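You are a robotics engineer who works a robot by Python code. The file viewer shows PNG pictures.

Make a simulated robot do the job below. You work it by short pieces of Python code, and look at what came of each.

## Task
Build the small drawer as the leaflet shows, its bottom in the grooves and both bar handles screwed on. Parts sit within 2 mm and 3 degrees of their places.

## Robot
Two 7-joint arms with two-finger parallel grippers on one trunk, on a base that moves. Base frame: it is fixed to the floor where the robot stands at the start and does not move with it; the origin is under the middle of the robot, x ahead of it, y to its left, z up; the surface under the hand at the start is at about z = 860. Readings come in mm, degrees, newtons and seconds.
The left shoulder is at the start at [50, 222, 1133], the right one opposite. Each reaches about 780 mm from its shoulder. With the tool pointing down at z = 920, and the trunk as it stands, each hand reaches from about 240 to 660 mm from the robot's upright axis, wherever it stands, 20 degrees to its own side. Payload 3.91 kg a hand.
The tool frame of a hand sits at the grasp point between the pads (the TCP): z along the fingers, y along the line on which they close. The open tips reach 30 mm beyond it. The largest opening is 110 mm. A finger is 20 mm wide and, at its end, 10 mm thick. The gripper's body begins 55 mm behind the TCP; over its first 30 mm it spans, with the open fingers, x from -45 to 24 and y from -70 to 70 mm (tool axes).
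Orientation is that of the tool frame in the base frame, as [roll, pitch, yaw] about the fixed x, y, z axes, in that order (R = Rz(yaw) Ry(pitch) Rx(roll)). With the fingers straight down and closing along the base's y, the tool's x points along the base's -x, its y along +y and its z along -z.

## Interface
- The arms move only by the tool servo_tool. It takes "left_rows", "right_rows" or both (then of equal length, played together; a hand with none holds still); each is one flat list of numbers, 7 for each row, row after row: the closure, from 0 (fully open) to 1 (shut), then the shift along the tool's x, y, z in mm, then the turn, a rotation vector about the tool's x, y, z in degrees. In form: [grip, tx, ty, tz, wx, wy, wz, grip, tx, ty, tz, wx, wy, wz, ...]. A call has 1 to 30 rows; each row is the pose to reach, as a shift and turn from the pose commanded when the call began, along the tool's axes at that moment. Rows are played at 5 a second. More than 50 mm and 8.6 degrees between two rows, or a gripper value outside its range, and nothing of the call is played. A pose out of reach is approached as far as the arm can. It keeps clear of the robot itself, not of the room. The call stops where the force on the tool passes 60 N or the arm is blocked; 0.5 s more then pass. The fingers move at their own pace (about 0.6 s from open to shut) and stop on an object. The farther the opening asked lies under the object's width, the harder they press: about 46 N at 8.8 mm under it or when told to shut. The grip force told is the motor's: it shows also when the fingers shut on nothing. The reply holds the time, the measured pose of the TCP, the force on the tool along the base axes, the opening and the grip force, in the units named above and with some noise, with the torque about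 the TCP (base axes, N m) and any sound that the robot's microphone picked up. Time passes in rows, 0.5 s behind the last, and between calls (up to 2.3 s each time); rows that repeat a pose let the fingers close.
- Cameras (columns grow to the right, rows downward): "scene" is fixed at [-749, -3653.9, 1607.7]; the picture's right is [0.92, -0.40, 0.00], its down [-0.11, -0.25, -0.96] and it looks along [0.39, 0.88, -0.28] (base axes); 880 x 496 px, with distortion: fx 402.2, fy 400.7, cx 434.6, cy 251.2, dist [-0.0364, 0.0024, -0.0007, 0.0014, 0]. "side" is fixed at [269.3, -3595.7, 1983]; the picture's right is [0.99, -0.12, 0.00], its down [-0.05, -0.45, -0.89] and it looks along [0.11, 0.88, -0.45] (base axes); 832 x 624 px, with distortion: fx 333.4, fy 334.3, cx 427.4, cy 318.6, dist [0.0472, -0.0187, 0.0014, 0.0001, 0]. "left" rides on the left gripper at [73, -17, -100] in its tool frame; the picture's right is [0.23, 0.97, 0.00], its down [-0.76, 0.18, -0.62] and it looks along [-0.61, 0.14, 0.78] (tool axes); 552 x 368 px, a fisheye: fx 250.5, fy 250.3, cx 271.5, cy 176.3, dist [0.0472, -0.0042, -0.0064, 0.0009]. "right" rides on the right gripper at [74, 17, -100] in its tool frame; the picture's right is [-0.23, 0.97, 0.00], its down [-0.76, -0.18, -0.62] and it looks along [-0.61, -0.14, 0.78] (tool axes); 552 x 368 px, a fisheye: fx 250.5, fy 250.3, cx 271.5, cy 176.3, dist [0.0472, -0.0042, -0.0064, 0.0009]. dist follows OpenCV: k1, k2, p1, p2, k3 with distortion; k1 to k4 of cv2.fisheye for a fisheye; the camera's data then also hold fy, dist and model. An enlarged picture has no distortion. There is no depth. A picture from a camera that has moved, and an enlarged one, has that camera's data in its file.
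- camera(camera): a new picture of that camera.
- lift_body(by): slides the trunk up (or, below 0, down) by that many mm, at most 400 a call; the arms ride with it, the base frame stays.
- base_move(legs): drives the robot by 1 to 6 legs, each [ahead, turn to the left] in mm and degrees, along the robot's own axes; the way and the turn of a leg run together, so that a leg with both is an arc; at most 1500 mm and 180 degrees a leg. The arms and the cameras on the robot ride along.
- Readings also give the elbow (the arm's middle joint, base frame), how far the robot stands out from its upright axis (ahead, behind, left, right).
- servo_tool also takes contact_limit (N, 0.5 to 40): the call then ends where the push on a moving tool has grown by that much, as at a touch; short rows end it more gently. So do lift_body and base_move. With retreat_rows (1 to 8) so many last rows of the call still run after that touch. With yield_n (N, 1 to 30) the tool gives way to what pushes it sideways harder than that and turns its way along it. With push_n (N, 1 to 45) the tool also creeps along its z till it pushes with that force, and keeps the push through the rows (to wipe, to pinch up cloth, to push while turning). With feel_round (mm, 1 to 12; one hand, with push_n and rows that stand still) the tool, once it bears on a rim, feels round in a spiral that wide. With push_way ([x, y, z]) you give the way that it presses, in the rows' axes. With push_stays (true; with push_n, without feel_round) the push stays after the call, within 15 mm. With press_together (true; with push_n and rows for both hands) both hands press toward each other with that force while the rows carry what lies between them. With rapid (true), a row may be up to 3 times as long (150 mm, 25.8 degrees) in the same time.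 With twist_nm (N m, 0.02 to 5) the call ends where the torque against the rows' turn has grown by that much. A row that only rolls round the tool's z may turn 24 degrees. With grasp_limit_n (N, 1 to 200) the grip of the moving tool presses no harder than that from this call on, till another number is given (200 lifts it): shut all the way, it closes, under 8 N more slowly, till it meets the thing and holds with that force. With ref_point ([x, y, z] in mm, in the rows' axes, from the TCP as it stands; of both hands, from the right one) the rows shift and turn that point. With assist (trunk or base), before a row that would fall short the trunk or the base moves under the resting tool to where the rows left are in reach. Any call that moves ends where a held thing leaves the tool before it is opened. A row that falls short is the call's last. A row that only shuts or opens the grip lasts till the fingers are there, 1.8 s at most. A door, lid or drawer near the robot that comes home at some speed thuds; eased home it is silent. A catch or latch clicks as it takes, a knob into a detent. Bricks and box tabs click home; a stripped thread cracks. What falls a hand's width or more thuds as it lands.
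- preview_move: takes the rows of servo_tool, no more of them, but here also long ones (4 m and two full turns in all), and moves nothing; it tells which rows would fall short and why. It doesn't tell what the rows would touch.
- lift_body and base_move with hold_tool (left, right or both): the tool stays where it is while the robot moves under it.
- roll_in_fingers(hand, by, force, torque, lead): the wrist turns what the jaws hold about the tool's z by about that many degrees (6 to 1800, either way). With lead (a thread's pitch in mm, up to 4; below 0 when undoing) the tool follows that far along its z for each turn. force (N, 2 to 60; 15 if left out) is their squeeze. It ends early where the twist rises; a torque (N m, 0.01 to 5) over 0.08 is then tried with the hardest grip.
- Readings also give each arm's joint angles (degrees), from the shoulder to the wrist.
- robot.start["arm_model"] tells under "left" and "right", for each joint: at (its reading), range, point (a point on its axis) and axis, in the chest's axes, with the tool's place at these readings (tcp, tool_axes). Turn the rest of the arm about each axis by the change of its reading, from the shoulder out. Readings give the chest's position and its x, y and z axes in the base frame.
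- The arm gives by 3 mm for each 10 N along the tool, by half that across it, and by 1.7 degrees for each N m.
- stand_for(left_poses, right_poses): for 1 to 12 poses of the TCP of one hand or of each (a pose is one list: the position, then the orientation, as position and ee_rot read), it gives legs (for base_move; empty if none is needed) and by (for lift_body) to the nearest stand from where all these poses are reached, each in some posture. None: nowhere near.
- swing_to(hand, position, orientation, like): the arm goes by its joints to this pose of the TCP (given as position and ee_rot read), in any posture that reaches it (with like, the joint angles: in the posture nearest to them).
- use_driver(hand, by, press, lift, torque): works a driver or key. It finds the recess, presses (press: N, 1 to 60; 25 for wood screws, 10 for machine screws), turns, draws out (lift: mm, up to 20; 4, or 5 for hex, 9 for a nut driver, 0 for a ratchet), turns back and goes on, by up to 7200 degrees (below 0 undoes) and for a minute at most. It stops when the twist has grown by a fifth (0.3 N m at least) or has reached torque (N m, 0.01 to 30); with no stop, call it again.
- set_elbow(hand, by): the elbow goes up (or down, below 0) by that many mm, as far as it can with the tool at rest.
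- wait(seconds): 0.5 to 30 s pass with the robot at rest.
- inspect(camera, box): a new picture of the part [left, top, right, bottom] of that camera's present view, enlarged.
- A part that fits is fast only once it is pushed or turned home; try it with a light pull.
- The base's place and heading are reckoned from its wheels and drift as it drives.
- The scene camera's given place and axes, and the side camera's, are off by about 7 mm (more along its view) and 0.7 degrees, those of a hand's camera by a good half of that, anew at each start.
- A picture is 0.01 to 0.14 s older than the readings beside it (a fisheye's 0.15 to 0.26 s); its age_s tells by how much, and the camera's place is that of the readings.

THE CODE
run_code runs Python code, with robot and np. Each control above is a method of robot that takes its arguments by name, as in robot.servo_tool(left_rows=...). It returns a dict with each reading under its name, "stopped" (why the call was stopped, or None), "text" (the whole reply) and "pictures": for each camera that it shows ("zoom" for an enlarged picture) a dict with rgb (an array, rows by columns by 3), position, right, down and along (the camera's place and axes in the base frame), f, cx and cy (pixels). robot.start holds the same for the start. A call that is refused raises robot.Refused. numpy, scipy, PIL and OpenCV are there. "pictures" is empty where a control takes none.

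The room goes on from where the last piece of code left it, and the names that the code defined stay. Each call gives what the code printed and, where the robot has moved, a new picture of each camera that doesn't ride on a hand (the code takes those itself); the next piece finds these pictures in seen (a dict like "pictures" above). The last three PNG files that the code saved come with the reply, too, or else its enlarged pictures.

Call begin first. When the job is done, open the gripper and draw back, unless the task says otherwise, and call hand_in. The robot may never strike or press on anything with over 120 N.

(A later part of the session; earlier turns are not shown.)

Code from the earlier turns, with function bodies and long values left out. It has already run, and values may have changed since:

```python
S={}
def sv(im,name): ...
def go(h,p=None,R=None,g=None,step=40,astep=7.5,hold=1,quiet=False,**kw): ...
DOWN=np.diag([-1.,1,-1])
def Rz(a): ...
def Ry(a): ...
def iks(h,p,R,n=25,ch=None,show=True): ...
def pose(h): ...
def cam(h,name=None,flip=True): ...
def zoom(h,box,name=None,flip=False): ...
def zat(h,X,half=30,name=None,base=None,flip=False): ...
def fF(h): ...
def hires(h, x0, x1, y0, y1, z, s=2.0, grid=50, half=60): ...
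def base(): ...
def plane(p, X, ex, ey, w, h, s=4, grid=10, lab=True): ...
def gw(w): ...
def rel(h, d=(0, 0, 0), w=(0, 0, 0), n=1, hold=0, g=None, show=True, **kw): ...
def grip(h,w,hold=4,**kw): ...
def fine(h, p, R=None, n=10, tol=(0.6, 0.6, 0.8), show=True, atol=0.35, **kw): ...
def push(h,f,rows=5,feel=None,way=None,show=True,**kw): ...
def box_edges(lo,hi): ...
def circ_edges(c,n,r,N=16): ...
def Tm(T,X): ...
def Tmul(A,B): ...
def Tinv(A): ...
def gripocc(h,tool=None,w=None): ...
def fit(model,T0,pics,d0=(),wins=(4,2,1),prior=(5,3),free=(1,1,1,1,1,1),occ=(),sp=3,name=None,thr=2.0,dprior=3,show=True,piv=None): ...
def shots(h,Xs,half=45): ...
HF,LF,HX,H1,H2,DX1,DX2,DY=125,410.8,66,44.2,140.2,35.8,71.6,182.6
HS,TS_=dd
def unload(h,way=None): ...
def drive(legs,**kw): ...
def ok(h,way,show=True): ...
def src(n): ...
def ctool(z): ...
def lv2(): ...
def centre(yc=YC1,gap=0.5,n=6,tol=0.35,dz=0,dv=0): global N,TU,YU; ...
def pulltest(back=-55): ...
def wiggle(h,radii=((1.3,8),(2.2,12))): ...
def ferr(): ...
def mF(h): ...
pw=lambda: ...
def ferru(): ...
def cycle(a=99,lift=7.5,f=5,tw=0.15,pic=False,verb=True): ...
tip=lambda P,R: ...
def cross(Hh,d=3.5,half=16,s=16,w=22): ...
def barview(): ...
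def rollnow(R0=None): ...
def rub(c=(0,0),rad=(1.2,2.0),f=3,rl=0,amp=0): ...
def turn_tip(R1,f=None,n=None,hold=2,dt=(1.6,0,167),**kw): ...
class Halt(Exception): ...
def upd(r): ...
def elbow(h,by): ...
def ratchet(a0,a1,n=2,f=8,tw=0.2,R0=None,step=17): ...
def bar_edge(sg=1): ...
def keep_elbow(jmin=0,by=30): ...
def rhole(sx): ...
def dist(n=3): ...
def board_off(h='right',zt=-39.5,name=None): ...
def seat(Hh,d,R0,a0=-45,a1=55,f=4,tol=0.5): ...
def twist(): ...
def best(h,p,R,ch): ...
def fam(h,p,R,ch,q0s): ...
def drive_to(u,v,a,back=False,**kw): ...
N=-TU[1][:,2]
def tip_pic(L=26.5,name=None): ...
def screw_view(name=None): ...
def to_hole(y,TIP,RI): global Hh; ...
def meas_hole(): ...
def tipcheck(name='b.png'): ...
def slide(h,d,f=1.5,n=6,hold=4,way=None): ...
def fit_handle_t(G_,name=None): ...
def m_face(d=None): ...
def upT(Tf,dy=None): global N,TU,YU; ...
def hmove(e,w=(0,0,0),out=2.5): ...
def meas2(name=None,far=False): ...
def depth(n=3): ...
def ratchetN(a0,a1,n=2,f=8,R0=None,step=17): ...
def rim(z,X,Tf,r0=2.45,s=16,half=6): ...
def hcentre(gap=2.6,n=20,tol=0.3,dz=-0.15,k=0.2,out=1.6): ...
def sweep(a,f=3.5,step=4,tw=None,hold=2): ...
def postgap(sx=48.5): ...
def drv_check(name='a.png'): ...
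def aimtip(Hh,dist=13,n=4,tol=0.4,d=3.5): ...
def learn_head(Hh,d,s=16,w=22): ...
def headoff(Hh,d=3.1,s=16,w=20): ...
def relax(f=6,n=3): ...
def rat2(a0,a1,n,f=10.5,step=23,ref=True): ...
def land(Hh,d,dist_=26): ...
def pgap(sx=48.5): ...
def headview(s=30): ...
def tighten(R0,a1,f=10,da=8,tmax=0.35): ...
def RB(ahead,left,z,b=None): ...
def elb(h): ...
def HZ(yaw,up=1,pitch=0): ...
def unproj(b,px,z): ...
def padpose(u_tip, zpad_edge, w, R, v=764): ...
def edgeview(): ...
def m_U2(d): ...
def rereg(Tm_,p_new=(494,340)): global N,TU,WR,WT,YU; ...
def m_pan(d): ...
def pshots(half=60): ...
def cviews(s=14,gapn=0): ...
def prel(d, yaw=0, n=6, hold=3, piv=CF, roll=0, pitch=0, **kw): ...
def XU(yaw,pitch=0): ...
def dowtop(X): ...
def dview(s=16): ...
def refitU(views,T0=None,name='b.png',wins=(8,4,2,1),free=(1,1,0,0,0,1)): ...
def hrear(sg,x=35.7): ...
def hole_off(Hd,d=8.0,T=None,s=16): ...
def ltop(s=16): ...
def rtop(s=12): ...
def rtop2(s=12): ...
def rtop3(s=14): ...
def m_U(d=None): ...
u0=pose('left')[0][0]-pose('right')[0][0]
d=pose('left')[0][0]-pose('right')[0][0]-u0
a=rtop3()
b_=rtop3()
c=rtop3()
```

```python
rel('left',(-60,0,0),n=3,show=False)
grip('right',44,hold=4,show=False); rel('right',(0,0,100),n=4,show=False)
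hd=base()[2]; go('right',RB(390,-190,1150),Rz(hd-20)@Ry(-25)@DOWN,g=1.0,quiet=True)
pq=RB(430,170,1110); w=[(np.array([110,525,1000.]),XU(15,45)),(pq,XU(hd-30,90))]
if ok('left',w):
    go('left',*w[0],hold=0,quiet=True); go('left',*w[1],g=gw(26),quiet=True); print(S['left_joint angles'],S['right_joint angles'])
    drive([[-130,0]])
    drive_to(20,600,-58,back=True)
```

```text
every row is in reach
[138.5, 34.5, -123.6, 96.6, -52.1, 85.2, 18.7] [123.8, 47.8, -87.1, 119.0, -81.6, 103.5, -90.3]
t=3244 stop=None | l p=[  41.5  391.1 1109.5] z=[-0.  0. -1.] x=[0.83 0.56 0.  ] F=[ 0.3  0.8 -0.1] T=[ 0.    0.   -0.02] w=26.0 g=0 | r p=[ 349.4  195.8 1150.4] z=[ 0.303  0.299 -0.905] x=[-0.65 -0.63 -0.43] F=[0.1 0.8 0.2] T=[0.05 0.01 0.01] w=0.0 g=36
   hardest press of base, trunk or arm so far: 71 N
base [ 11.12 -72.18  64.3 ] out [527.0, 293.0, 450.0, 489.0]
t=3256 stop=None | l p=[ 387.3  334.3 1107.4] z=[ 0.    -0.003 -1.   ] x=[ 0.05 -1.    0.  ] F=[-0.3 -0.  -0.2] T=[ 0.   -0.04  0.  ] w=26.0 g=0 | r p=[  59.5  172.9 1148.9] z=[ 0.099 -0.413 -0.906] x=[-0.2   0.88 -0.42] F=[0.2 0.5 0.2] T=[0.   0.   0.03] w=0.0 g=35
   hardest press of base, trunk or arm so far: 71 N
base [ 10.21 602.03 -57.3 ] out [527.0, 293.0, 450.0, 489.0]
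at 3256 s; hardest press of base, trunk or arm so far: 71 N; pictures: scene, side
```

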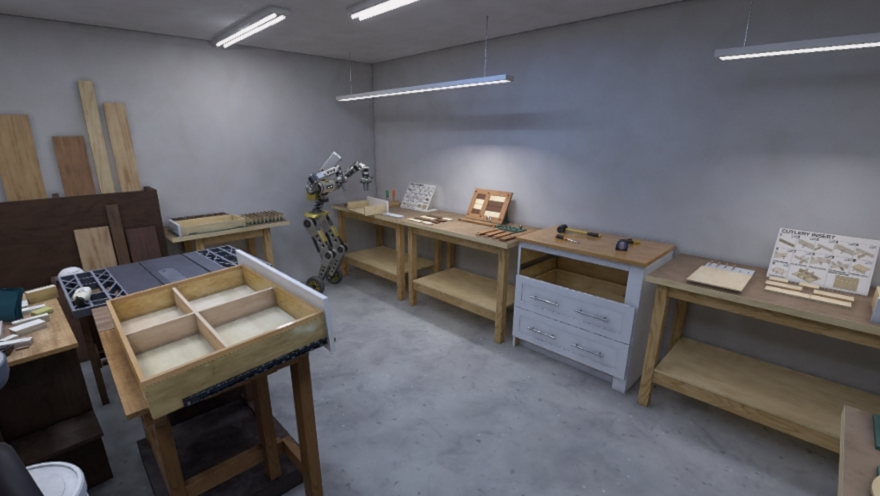

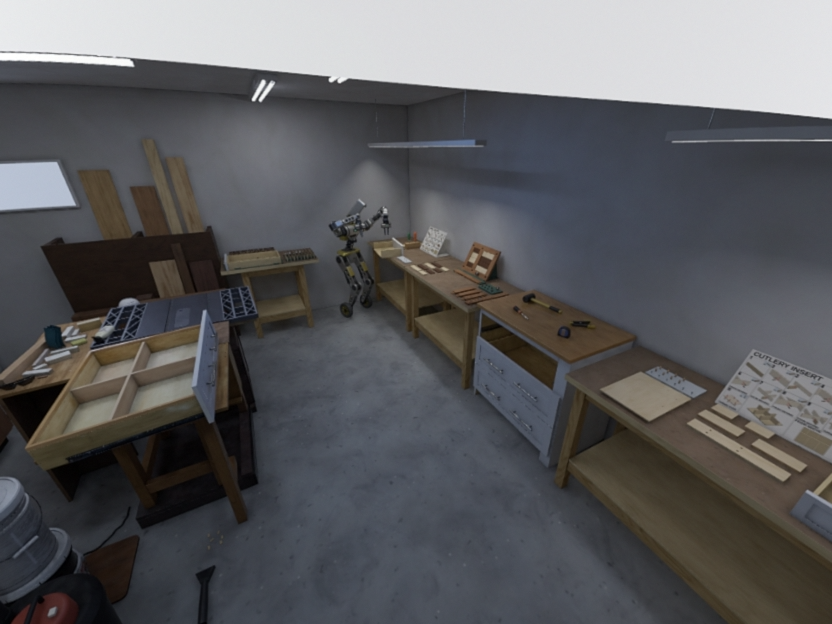

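```python
hd=base()[2]
Rk=Rz(5)@DOWN
print(ok('left',[(np.array([520,480,1120.]),XU(-130,90)),(np.array([640,520,1110.]),Rk),(np.array([725,525,893.]),Rk)]))
go('left',(520,480,1120),XU(-130,90),hold=0,quiet=True); go('left',(620,540,1100),Rk,g=0.0,hold=3); print(S['left_joint angles'],elb('left'))
b=cam('left','a.png'); sv(hires('left',530,990,340,680,875,s=2,grid=50,half=70),'b.png')
print('handover left'); iks('left',RB(430,25,1110),HZ(hd-90,1),n=14)
for up in (1,-1):
    print('right',up); iks('right',RB(430,-5,1110),HZ(hd+90,up),n=14); print(' final'); iks('right',(230,340,904),HZ(0,up),n=14)
```

```text
every row is in reach
True
t=3260 stop=None | l p=[ 621.8  539.  1100.3] z=[-0.     0.002 -1.   ] x=[-1.   -0.09  0.  ] F=[ 0.1  0.2 -0.6] T=[-0.01  0.   -0.03] w=109.7 g=0
   hardest press of base, trunk or arm so far: 71 N
[143.9, 75.1, -124.9, 86.9, -78.5, 108.3, -108.4] [ 494.  783. 1196.]
handover left
   left [ 73.  49. -72. 106. -20.  36.  13.] margin 38 elbow [ 511.  629. 1074.]
   left [ 44.  30. -29. 106. -65.  58.  44.] margin 38 elbow [445. 595. 949.]
   left [  96.   50. -102.  106.   13.   35.  -13.] margin 38 elbow [ 515.  628. 1147.]
   left [  41.   25.  -23.  106.  110.  -63. -133.] margin 38 elbow [426. 584. 933.]
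   left [ -55.  142.   40.  106. -126.  -49.  136.] margin 5 elbow [ 480.  600. 1254.]
right 1
   right [  43.   26.  -28.  107.  -70.   58. -133.] margin 37 elbow [-143.  209.  940.]
   right [ 42.  25. -27. 107. 109. -59.  48.] margin 37 elbow [-140.  211.  937.]
   right [ 113.   43. -123.  107. -140.  -38.  -34.] margin 24 elbow [-193.  156. 1207.]
   right [ 110.   44. -119.  107.   36.   37.  149.] margin 23 elbow [-196.  154. 1197.]
 final
   right [  9.  33. -56. 124.  -9. -12. 125.] margin 20 elbow [-246.  316.  875.]
   right [  4.  29. -50. 124.  18. -12.  94.] margin 20 elbow [-246.  343.  863.]
   right [-10.  16. -34. 124.  56. -24.  45.] margin 20 elbow [-227.  429.  840.]
   right [  -6.   20.  -39.  124. -130.   20. -126.] margin 20 elbow [-235.  403.  845.]
   right [  65.   36. -117.  124.  -62.  -47. -153.] margin 19 elbow [-162.  165. 1013.]
right -1
   right [ 76.  47. -76. 107. -18.  33.  12.] margin 37 elbow [-208.  152. 1081.]
   right [  98.   48. -103.  107.   16.   32.  -16.] margin 37 elbow [-207.  148. 1152.]
   right [ 44.  28. -31. 107. -67.  55.  46.] margin 37 elbow [-152.  201.  949.]
   right [  42.   24.  -26.  107.  108.  -60. -132.] margin 37 elbow [-138.  213.  935.]
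   right [ -57.  144.   42.  107. -124.  -46.  135.] margin 3 elbow [-171.  170. 1251.]
 final
   right [  7.  32. -54. 124.  -0. -11. -66.] margin 20 elbow [-246.  325.  870.]
   right [ 40.  41. -90. 124. -59. -29.  11.] margin 20 elbow [-216.  214.  945.]
   right [   1.   27.  -47.  124.   29.  -13. -100.] margin 20 elbow [-244.  358.  857.]
   right [ -10.   15.  -34.  124. -124.   25.   43.] margin 20 elbow [-226.  433.  839.]
   right [ 16.  36. -64. 124. 147.  14. 152.] margin 17 elbow [-244.  288.  889.]
at 3260 s; hardest press of base, trunk or arm so far: 71 N; pictures: scene, side, a.png, b.png
```

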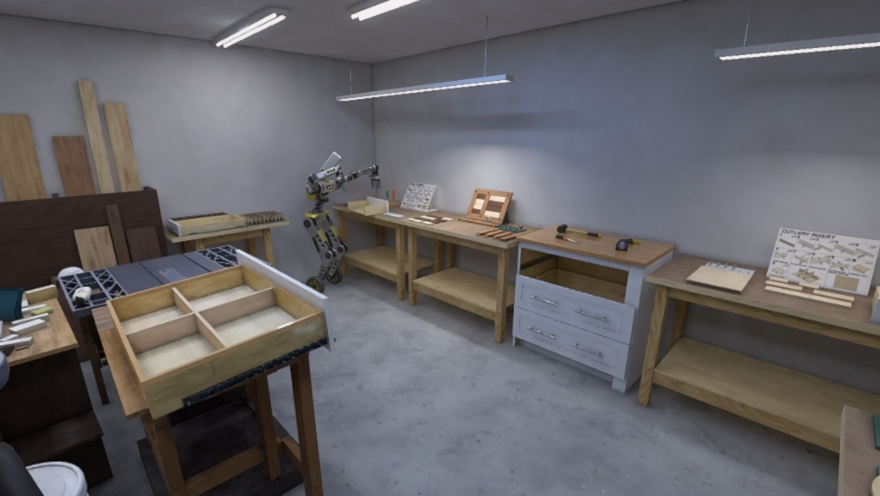

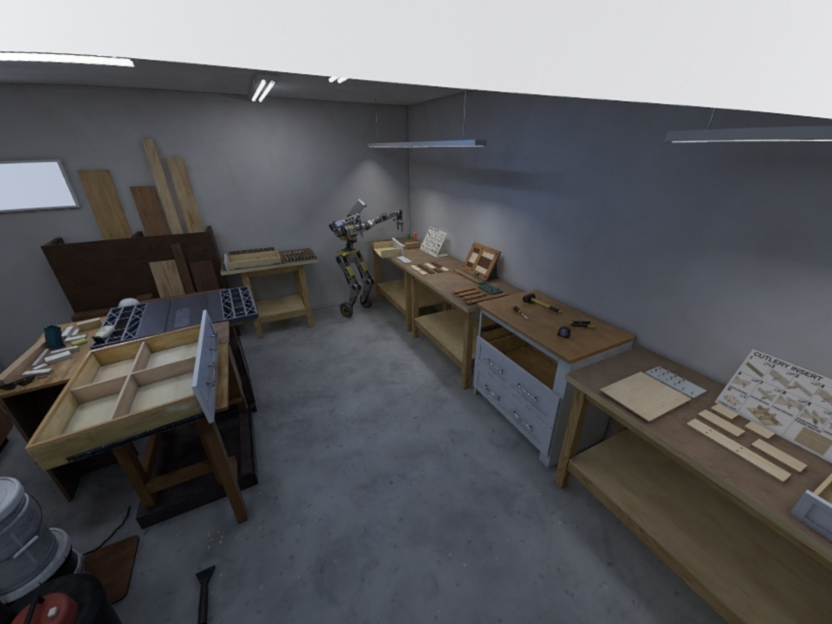

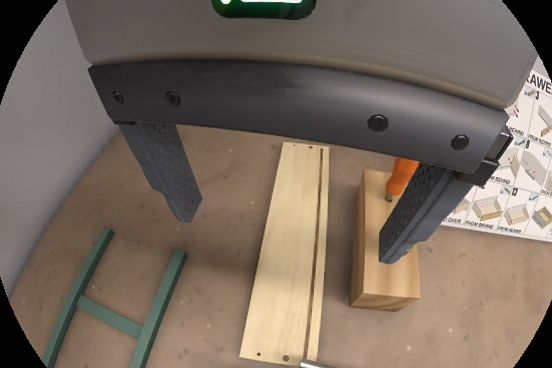

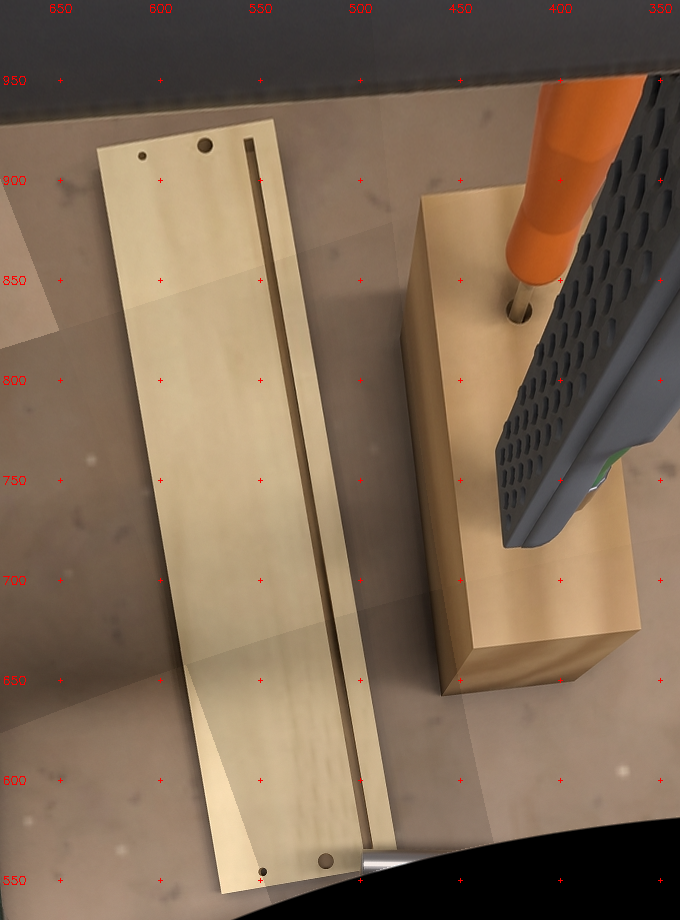

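```python
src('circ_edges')
def m_back(d=(380.,14.7)):
    E=box_edges((0,-d[0]/2,0),(HS,d[0]/2,d[1]))
    for y in(-DY,DY): E+=circ_edges((35.7,y,0),(0,0,-1),4.3,12)+circ_edges((68,y,0),(0,0,-1),2.3,10)
    return E
def Rb(yaw): x=Rz(yaw)@np.array([0,1.,0]); z=np.array([0,0,-1.]); return np.stack([x,np.cross(z,x),z],1)
TB=(np.array([737,557,874.5])-Rb(9.4)[:,0]*44.6,Rb(9.4))
P_=shots('left',[Tm(TB,(45,y,0)) for y in(-160,-60,60,160)],55)
go('left',(640,548,1000),Rz(9.4)@DOWN,hold=3,quiet=True)
P_+=shots('left',[Tm(TB,(45,y,0)) for y in(-160,-60,20)],75)
TB,db=fit(m_back,TB,P_,d0=(380,14.7),wins=(4,2,1),name='b.png',free=(1,1,1,0,0,1)); print(TB[0],Tm(TB,(44.6,0,0)))
go('left',(690,556,985),Rz(9.4)@DOWN,hold=3,quiet=True) if False else None
X=Tm(TB,(35.7,-DY,0)); z=zat('left',X,22); print(z['position']-X); sv(plane(z,Tm(TB,(45,-DY,0)),(0,-1,0),(-1,0,0),60,26,16,2),'a.png')
```

```text
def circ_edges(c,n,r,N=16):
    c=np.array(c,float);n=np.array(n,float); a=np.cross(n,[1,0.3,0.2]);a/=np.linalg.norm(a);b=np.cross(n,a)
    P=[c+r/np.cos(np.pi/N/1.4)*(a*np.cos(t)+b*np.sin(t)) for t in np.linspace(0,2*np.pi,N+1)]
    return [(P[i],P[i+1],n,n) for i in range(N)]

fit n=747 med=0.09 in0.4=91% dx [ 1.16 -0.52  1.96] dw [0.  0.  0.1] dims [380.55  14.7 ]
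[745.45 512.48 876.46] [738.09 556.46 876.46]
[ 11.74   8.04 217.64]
at 3261 s; hardest press of base, trunk or arm so far: 71 N; pictures: scene, side, b.png, a.png
```

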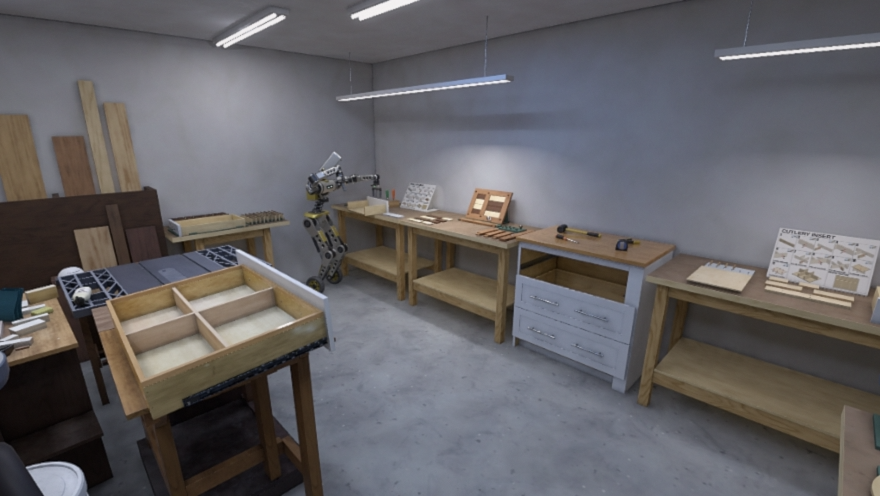

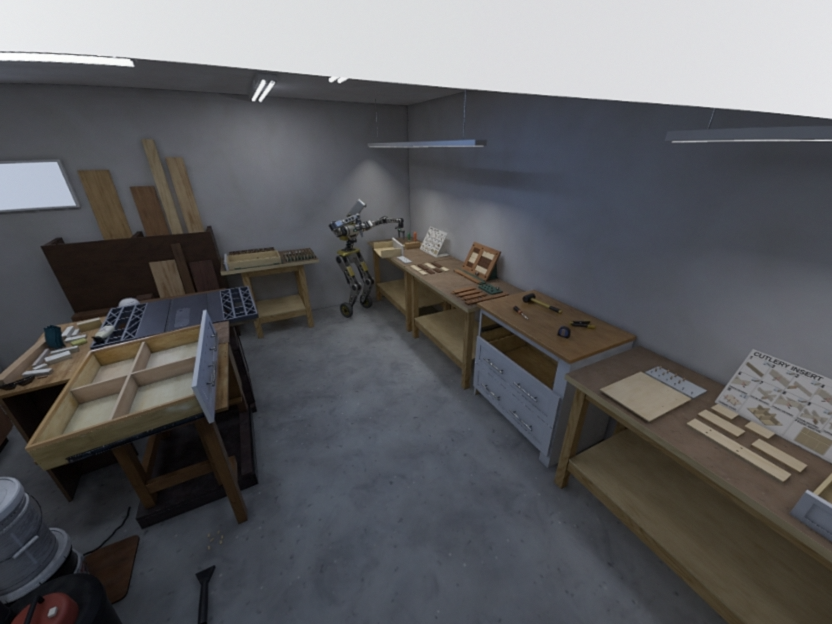

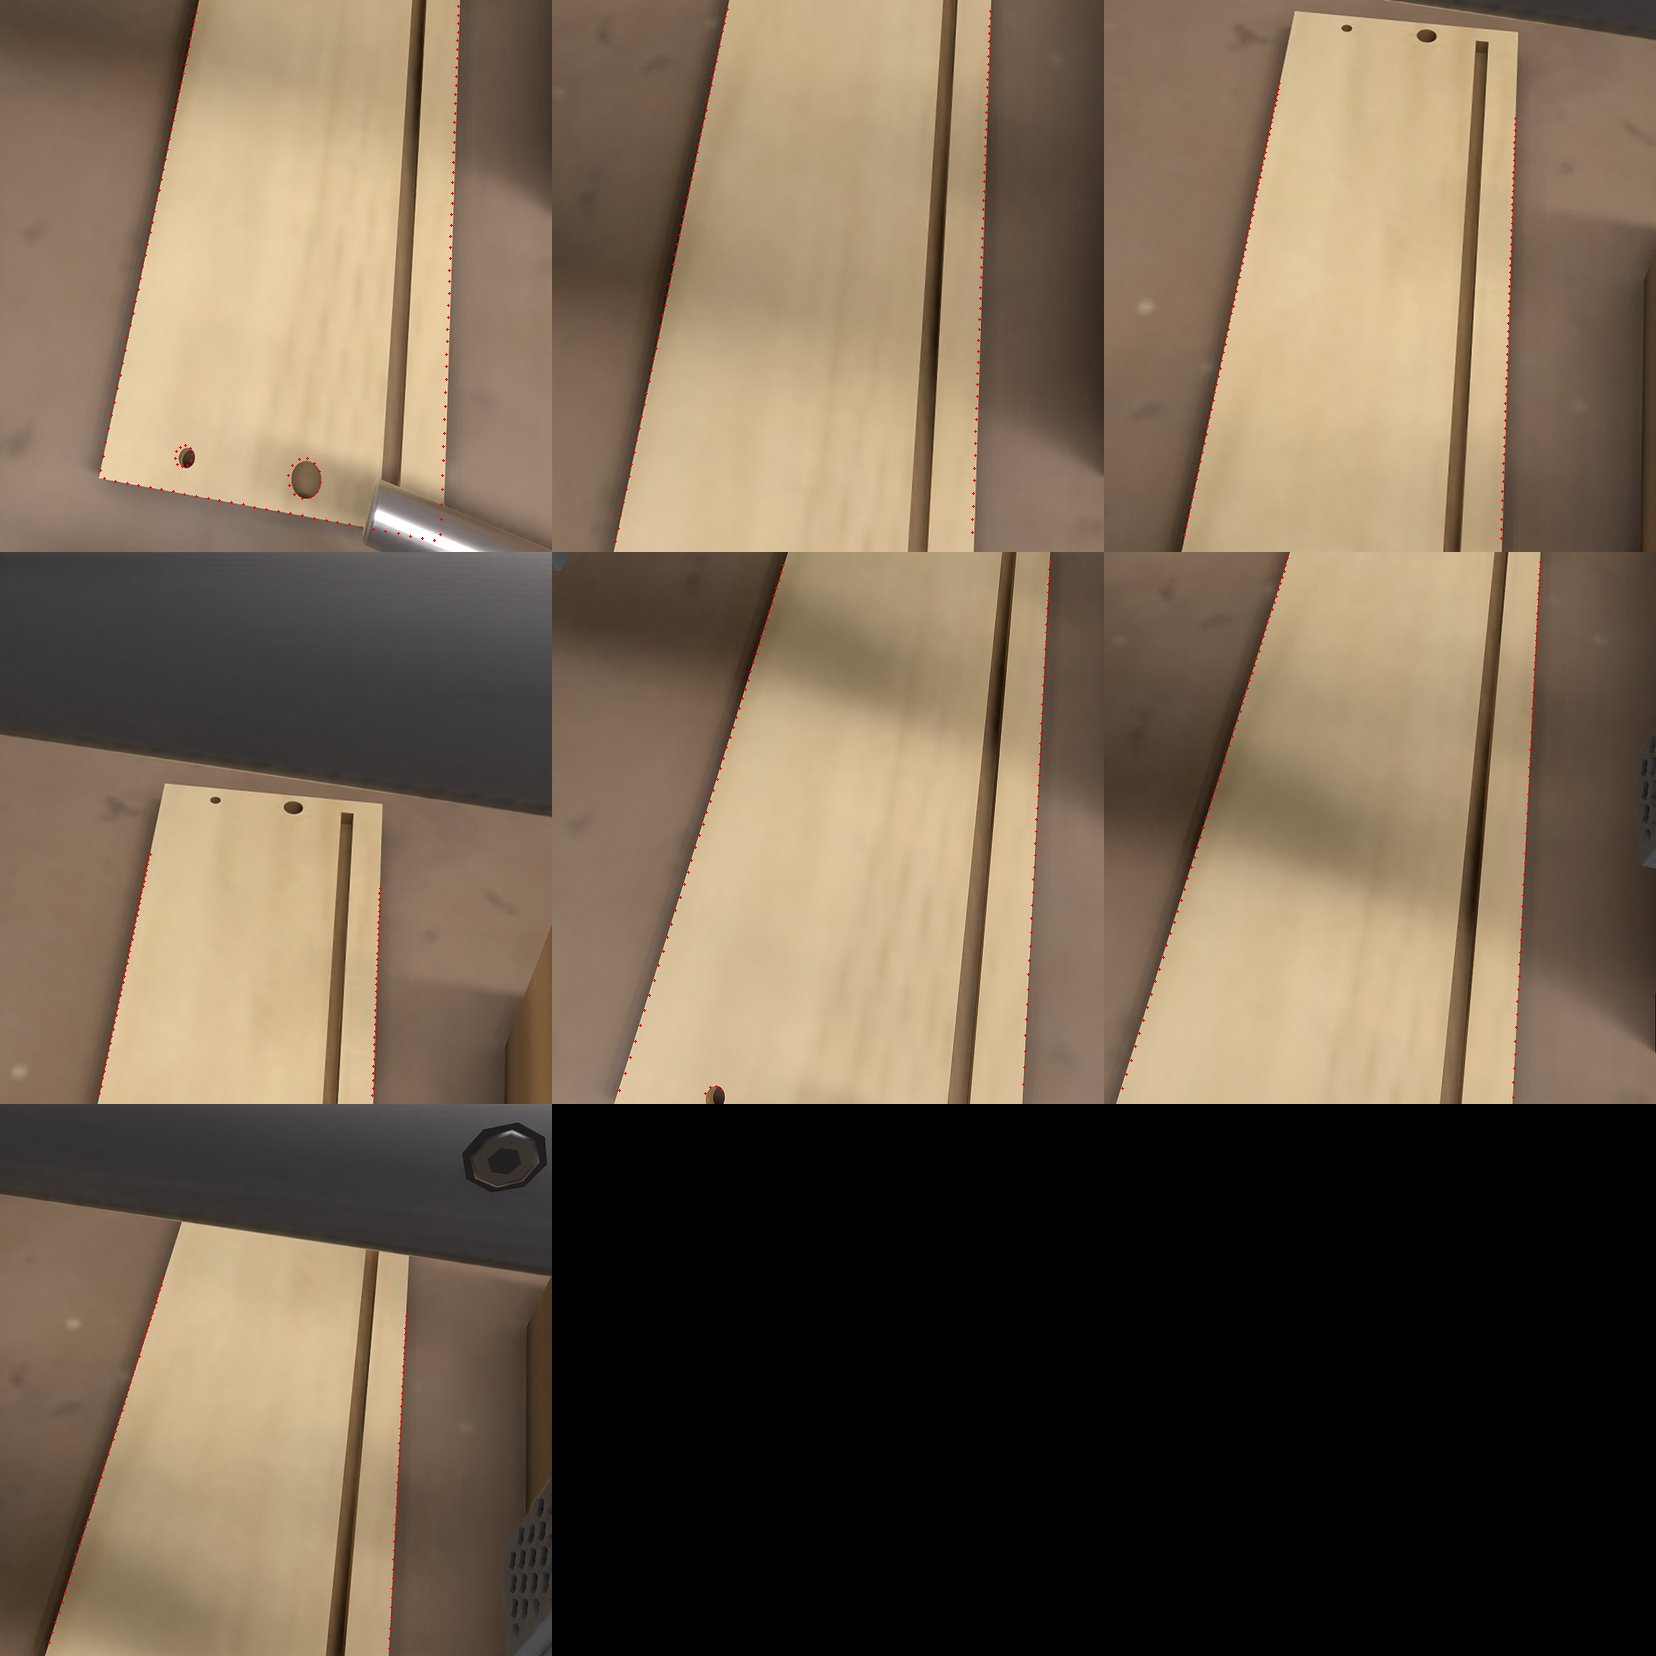

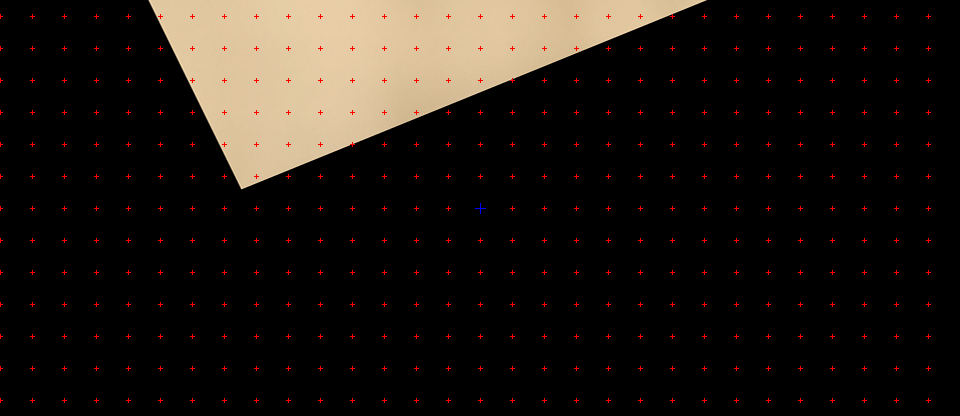

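```python
Rk=Rz(9.5)@DOWN; Xg=Tm(TB,(44.6,-30,0))
go('left',(Xg[0],Xg[1],930),Rk,g=gw(102),hold=1,quiet=True); fine('left',(Xg[0],Xg[1],914),Rk,tol=(1.5,0.8,1.5),n=5)
b=cam('left'); tl=ctool(b); z=zat('left',Tm(tl,(10,0,38)),150,base=b); sv(plane(z,Tm(tl,(10,0,38)),-tl[1][:,1],tl[1][:,0],140,40,6,5),'a.png')
r=rel('left',(0,0,-26),n=10,contact_limit=3)
```

```text
tries 2 t=3265 stop=None | l p=[707.  551.2 912.6] z=[ 0.003  0.001 -1.   ] x=[-0.99 -0.16 -0.  ] F=[ 0.3 -0.5  0.1] T=[0.   0.01 0.03] w=101.5 g=0
   hardest press of base, trunk or arm so far: 71 N
t=3268 stop= 10 (left hand): the force on the tool changed by as much as was asked | l p=[708.4 551.6 890. ] z=[ 0.003  0.001 -1.   ] x=[-0.99 -0.16 -0.  ] F=[ 0.5  0.3 -0.8] T=[ 0.04 -0.01  0.01] w=101.5 g=0
   hardest press of base, trunk or arm so far: 71 N
at 3268 s; hardest press of base, trunk or arm so far: 71 N; pictures: scene, side, a.png
```

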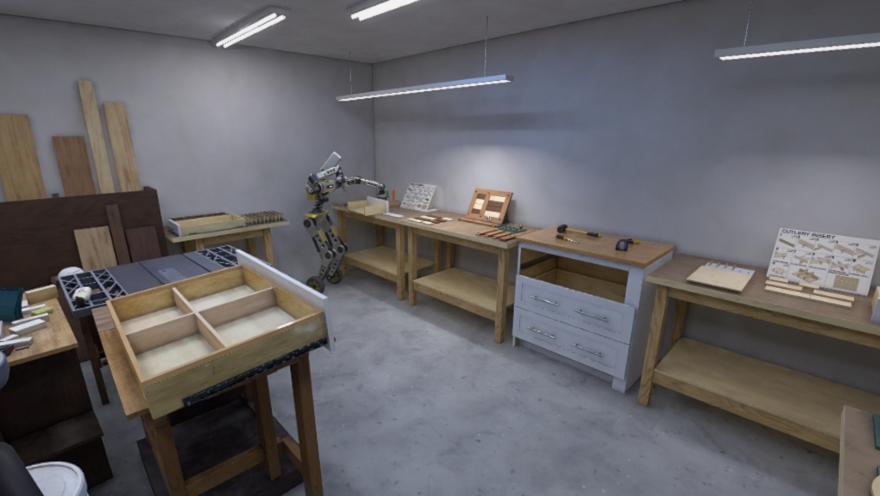

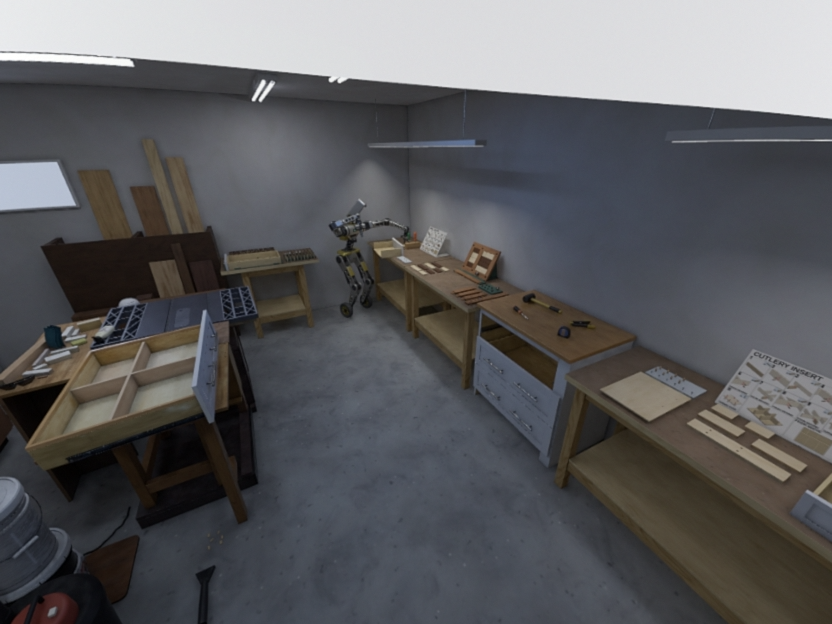

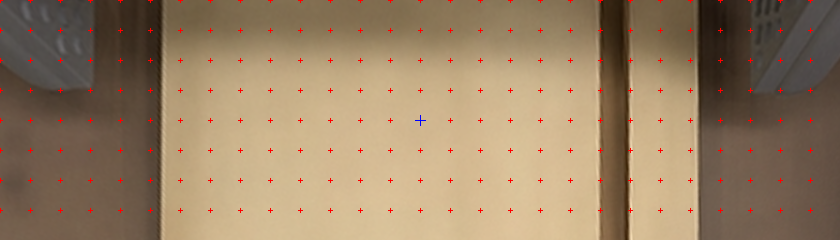

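```python
rel('left',(0.2,-1.3,1.5),n=1,hold=2,show=False); grip('left',0,hold=5)
GL=Tmul(Tinv(pose('left')),(TB[0]+[0,0,873.2-TB[0][2]],TB[1])); print(GL[0])
rel('left',(0,0,10),n=4,hold=1); rel('left',(15,28,8),n=4,show=False); rel('left',(0,12,120),n=8,hold=1)
rel('left',(-25,10,90),n=5,hold=1); print(S['left_joint angles'])
zoom('side',[330,190,430,270],'a.png')
```

```text
t=3270 stop=None | l p=[705.3 548.8 891.5] z=[ 0.003  0.004 -1.   ] x=[-0.99 -0.17 -0.  ] F=[-1.1  0.1  0.9] T=[-0.12  0.07 -0.07] w=89.6 g=46
   hardest press of base, trunk or arm so far: 71 N
[-33.56 -42.55  18.27]
t=3271 stop=None | l p=[708.3 548.9 901.2] z=[-0.001  0.003 -1.   ] x=[-0.99 -0.16 -0.  ] F=[-0.6 -0.1 -2. ] T=[-0.05  0.09  0.03] w=89.6 g=47
   hardest press of base, trunk or arm so far: 71 N
t=3274 stop=None | l p=[ 722.5  590.9 1028.7] z=[ 0.004 -0.001 -1.   ] x=[-0.99 -0.16 -0.  ] F=[ 0.4 -0.1 -3.8] T=[-0.03  0.09  0.03] w=89.6 g=46
   hardest press of base, trunk or arm so far: 71 N
t=3276 stop=None | l p=[ 698.3  600.3 1119.6] z=[ 0.004 -0.001 -1.   ] x=[-0.99 -0.17 -0.  ] F=[ 0.1 -0.2 -3. ] T=[-0.03  0.1   0.03] w=89.6 g=46
   hardest press of base, trunk or arm so far: 71 N
[134.4, 75.0, -111.3, 65.5, -89.3, 114.2, -125.0]
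at 3276 s; hardest press of base, trunk or arm so far: 71 N; pictures: scene, side, a.png
```

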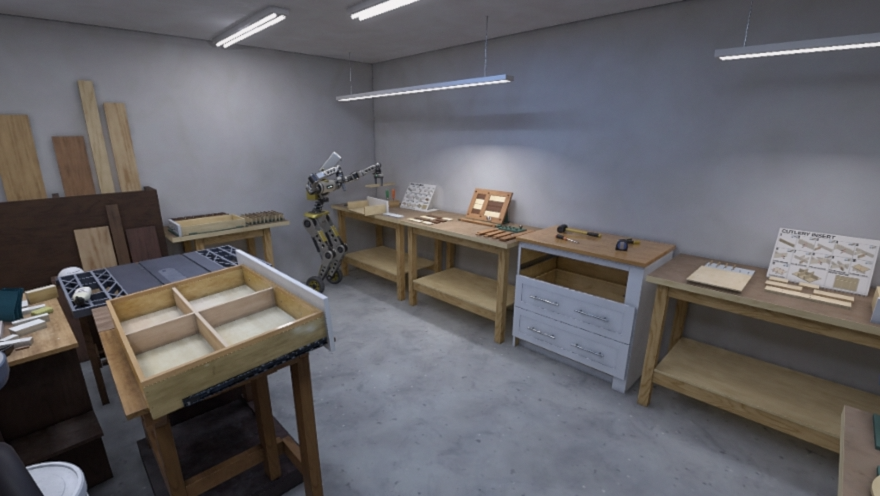

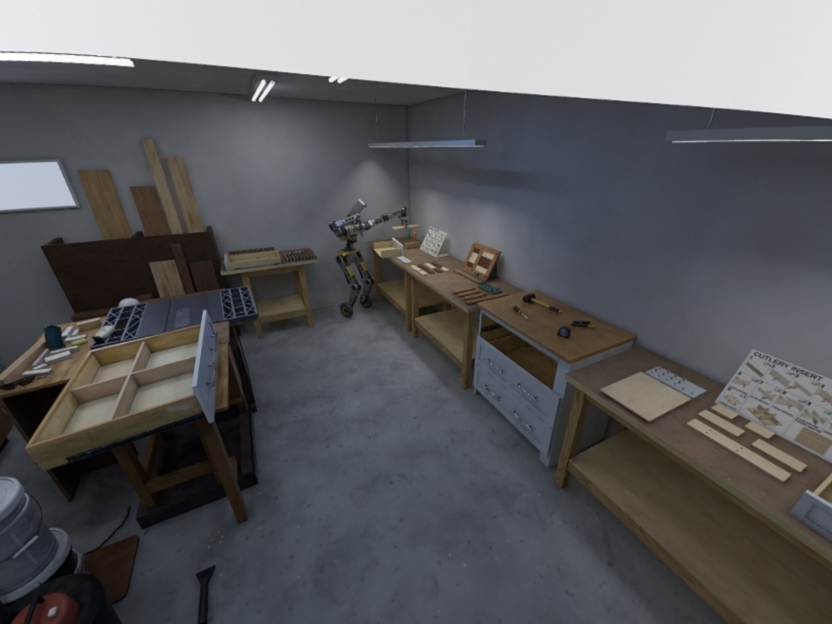

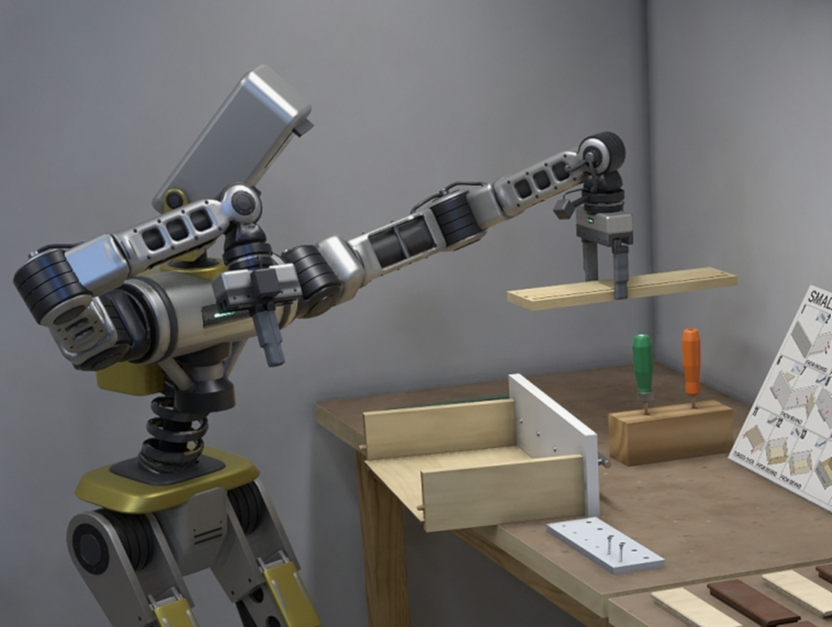

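```python
hd=base()[2]; RR=HZ(hd+90,-1); pR=RB(470,-150,1120)
wr=[(RB(430,-230,1140),XU(hd+90,50)@Rz(-100)),(pR,RR)]
print(pose('right')[1].round(2)); print(ok('right',[(pR,RR)]))
wl=[(np.array([570,480,1135.]),Rz(66)@DOWN),(RB(460,140,1135),XU(hd,90)),(RB(440,30,1120),HZ(hd-90,1))]
print(ok('left',wl))
if ok('right',[(pR,RR)],show=False) and ok('left',wl,show=False):
    go('right',pR,RR,g=0.0); print(S['right_joint angles'])
    go('left',*wl[0],step=25,astep=5,hold=0,quiet=True); go('left',*wl[1],step=25,astep=5,hold=0,quiet=True); go('left',*wl[2],step=25,astep=5,hold=3); print(S['left_joint angles'])
    cam('right','a.png',flip=False); zoom('side',[320,190,420,270],'b.png')
```

```text
[[-0.2   0.97  0.1 ]
 [ 0.88  0.23 -0.41]
 [-0.43  0.   -0.9 ]]
right hand would fall short: row 1 (row 1: joint 4 at its end (1 is at the shoulder); short by 62.0 mm and 117.0 degrees; another posture of the arm reaches the last pose
False
every row is in reach
True
at 3276 s; hardest press of base, trunk or arm so far: 71 N; pictures: scene, side
```

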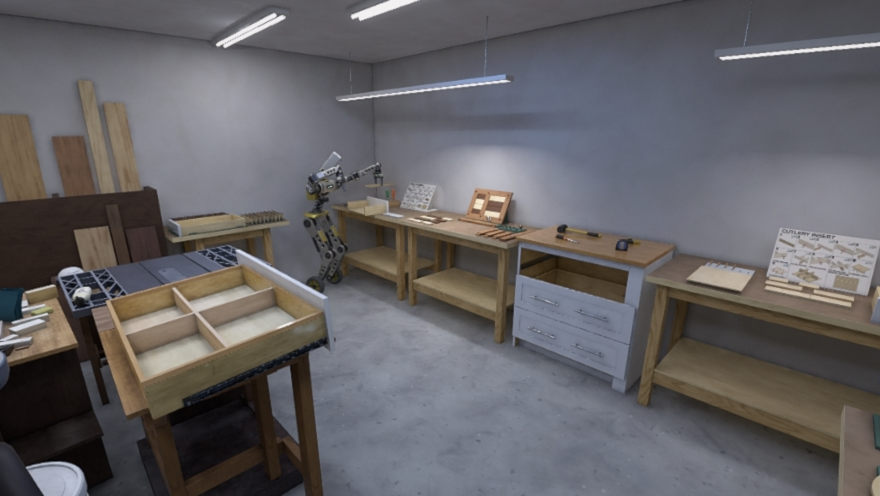

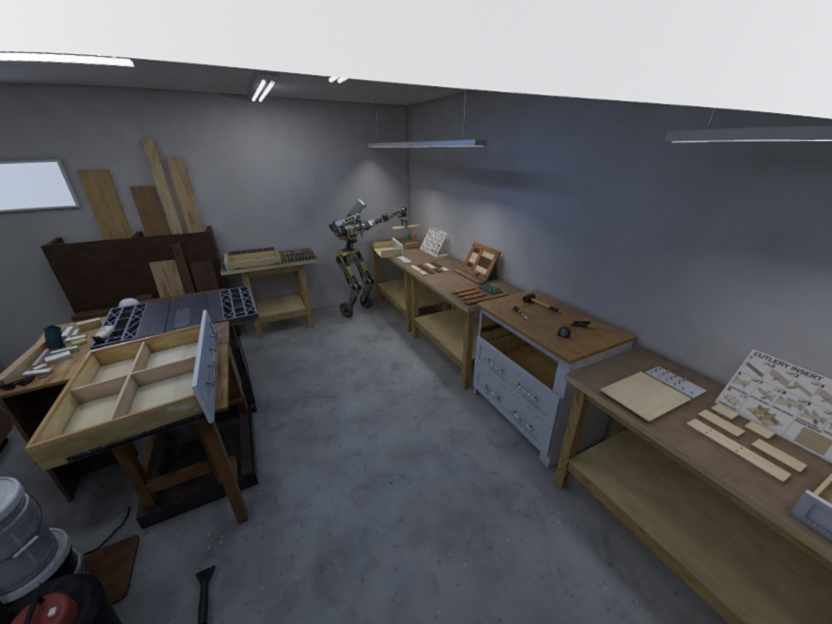

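```python
pR=RB(430,-130,1120)
wr=[(RB(420,-230,1130),XU(hd+90,90)),(RB(430,-230,1120),XU(hd+5,90)),(pR,RR)]
wl[2]=(RB(460,30,1120),HZ(hd-90,1))
if ok('right',wr) and ok('left',wl):
    go('right',*wr[0],g=0.0,hold=0,quiet=True); go('right',*wr[1],hold=0,quiet=True); go('right',*wr[2]); print(S['right_joint angles'])
    go('left',*wl[0],step=25,astep=5,hold=0,quiet=True); go('left',*wl[1],step=25,astep=5,hold=0,quiet=True); go('left',*wl[2],step=25,astep=5,hold=3); print(S['left_joint angles'])
    cam('right','a.png',flip=False); zoom('side',[320,190,420,270],'b.png')
```

```text
right hand would fall short: row 3 (row 3: joint 4 at its end (1 is at the shoulder); short by 44.0 mm and 139.0 degrees; another posture of the arm reaches the last pose
at 3276 s; hardest press of base, trunk or arm so far: 71 N; pictures: scene, side
```

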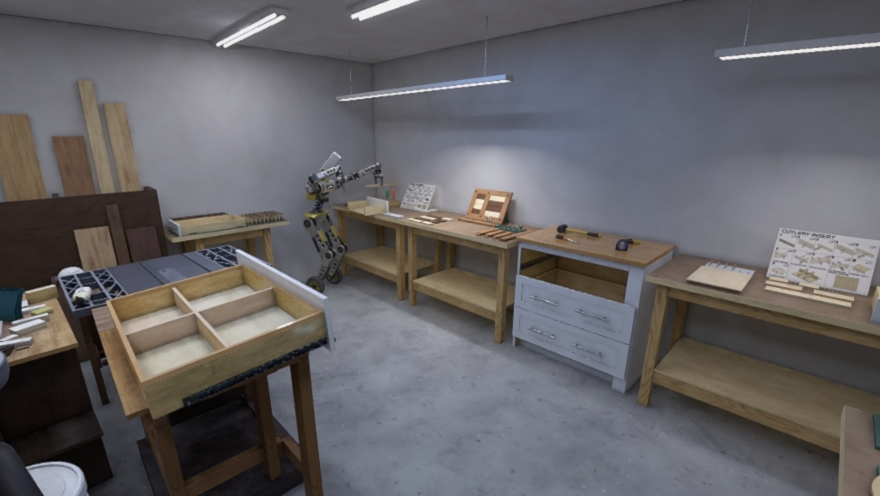

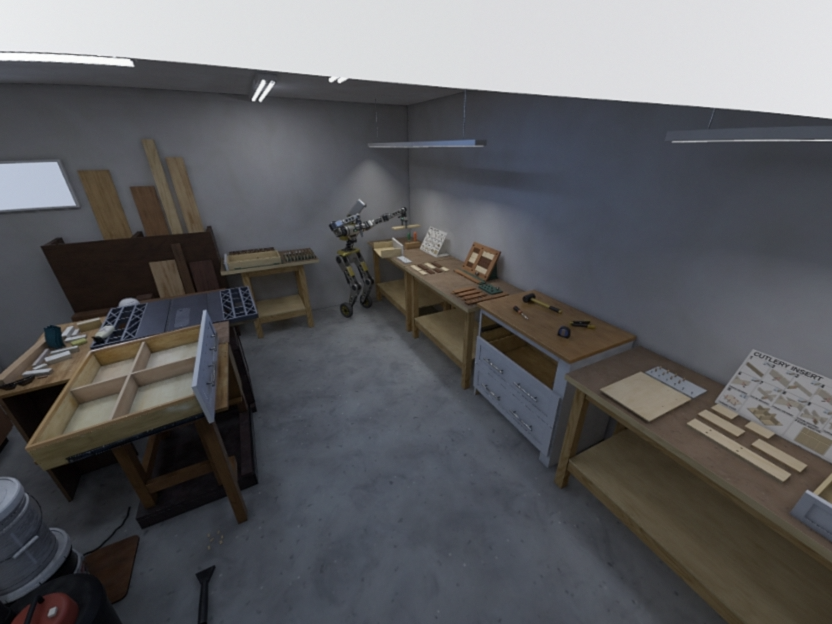

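```python
if ok('right',wr[:2]):
    go('right',*wr[0],g=0.0,hold=0,quiet=True); go('right',*wr[1],hold=1,quiet=True); print(S['right_joint angles'])
    if ok('right',wr[2:]):
        go('right',*wr[2]); print(S['right_joint angles'])
        go('left',*wl[0],step=25,astep=5,hold=0,quiet=True); go('left',*wl[1],step=25,astep=5,hold=0,quiet=True)
        if ok('left',wl[2:]): go('left',*wl[2],step=25,astep=5,hold=3)
        print(S['left_joint angles'])
        cam('right','a.png',flip=False); zoom('side',[320,190,420,270],'b.png')
```

```text
every row is in reach
[127.8, 47.4, -107.0, 96.6, -63.8, 98.6, 42.7]
every row is in reach
t=3284 stop=None | r p=[ 133.3  170.4 1120.9] z=[0.841 0.542 0.   ] x=[ 0.54 -0.84  0.01] F=[-1.8 -0.7 -0.3] T=[-0.03  0.02  0.  ] w=110.1 g=0
   hardest press of base, trunk or arm so far: 71 N
[86.4, 65.7, -87.3, 104.0, -1.3, 51.5, -0.7]
every row is in reach
t=3294 stop=None | l p=[ 283.9  232.4 1121.5] z=[-0.84  -0.543  0.003] x=[ 0.54 -0.84 -0.  ] F=[-0.   0.3 -3.3] T=[-0.06 -0.13  0.02] w=89.6 g=46
   hardest press of base, trunk or arm so far: 71 N
[78.8, 47.3, -76.3, 99.0, -14.2, 40.1, 10.0]
at 3294 s; hardest press of base, trunk or arm so far: 71 N; pictures: scene, side, a.png, b.png
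```

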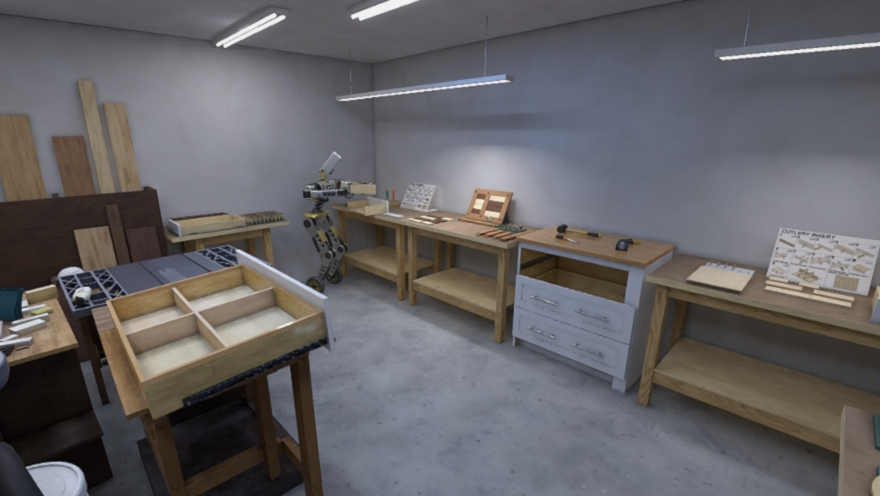

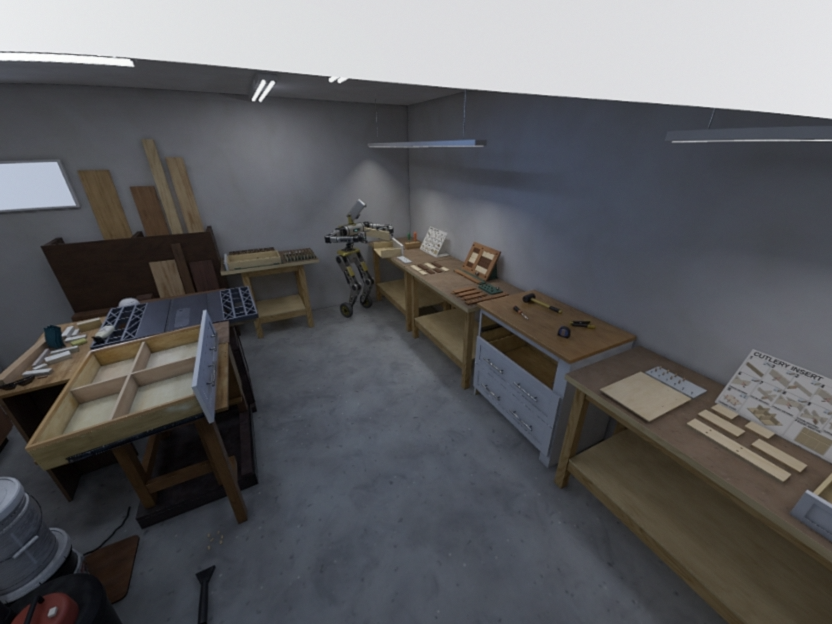

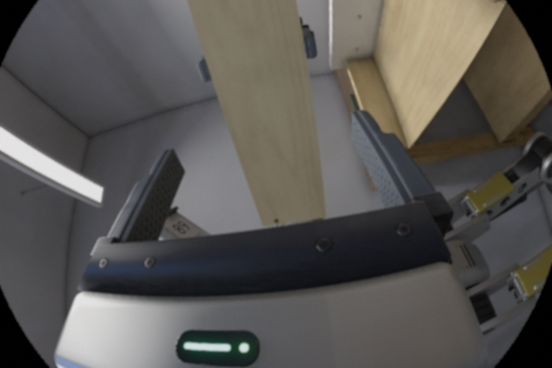

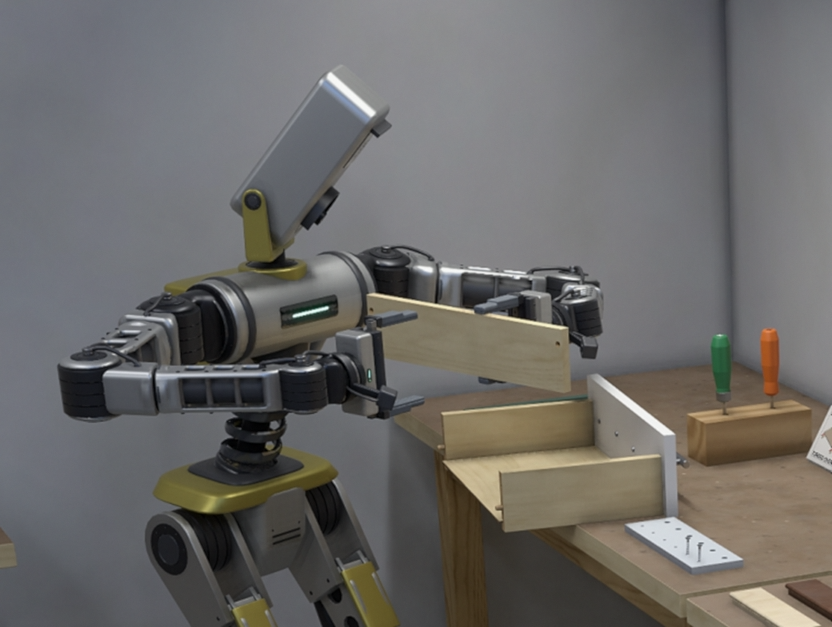

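```python
GL=(np.array([-33.56,-44.6,18.3]),GL[1])
TB=Tmul(pose('left'),GL); print(TB[1].round(3))
Rg=np.stack([np.cross(-TB[1][:,0],-TB[1][:,2]),-TB[1][:,0],-TB[1][:,2]],1); print(Rg.round(2))
fine('right',Tm(TB,(44.6,0,60)),Rg,tol=(1.5,1.5,1.0),n=4)
P_=shots('right',[Tm(TB,(44,y,14.7)) for y in(-30,60)],130)
def m_back2(d=None):
    E=box_edges((0,-190.2,0),(HS,190.2,14.7))
    for y in(-DY,DY): E+=circ_edges((35.7,y,0),(0,0,-1),4.3,12)+circ_edges((68,y,0),(0,0,-1),2.3,10)+circ_edges((68,y,14.7),(0,0,1),2.3,10)
    return E
TB2=fit(m_back2,TB,P_,wins=(4,2,1),name='a.png',prior=(3,1),occ=gripocc('left')); print(Tmul(Tinv(pose('right')),TB2))
```

```text
[[-0.   -0.55 -0.84]
 [ 0.    0.84 -0.55]
 [ 1.   -0.    0.  ]]
[[ 0.55  0.    0.84]
 [-0.84 -0.    0.55]
 [ 0.   -1.   -0.  ]]
tries 0 t=3295 stop=None | r p=[ 199.1  218.2 1122.2] z=[ 0.84   0.543 -0.002] x=[ 0.54 -0.84  0.  ] F=[ 0.6  0.2 -0.7] T=[ 0.01 -0.    0.01] w=110.1 g=0
   hardest press of base, trunk or arm so far: 71 N
fit n=200 med=0.03 in0.4=100% dx [ 0.43  0.28 -0.6 ] dw [ 0.7   0.38 -0.17] dims []
(array([ 0.41, 45.73, 61.08]), array([[ 0.02, -1.  ,  0.  ],
       [-1.  , -0.02,  0.  ],
       [-0.  , -0.  , -1.  ]]))
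at 3295 s; hardest press of base, trunk or arm so far: 71 N; pictures: scene, side, a.png
```

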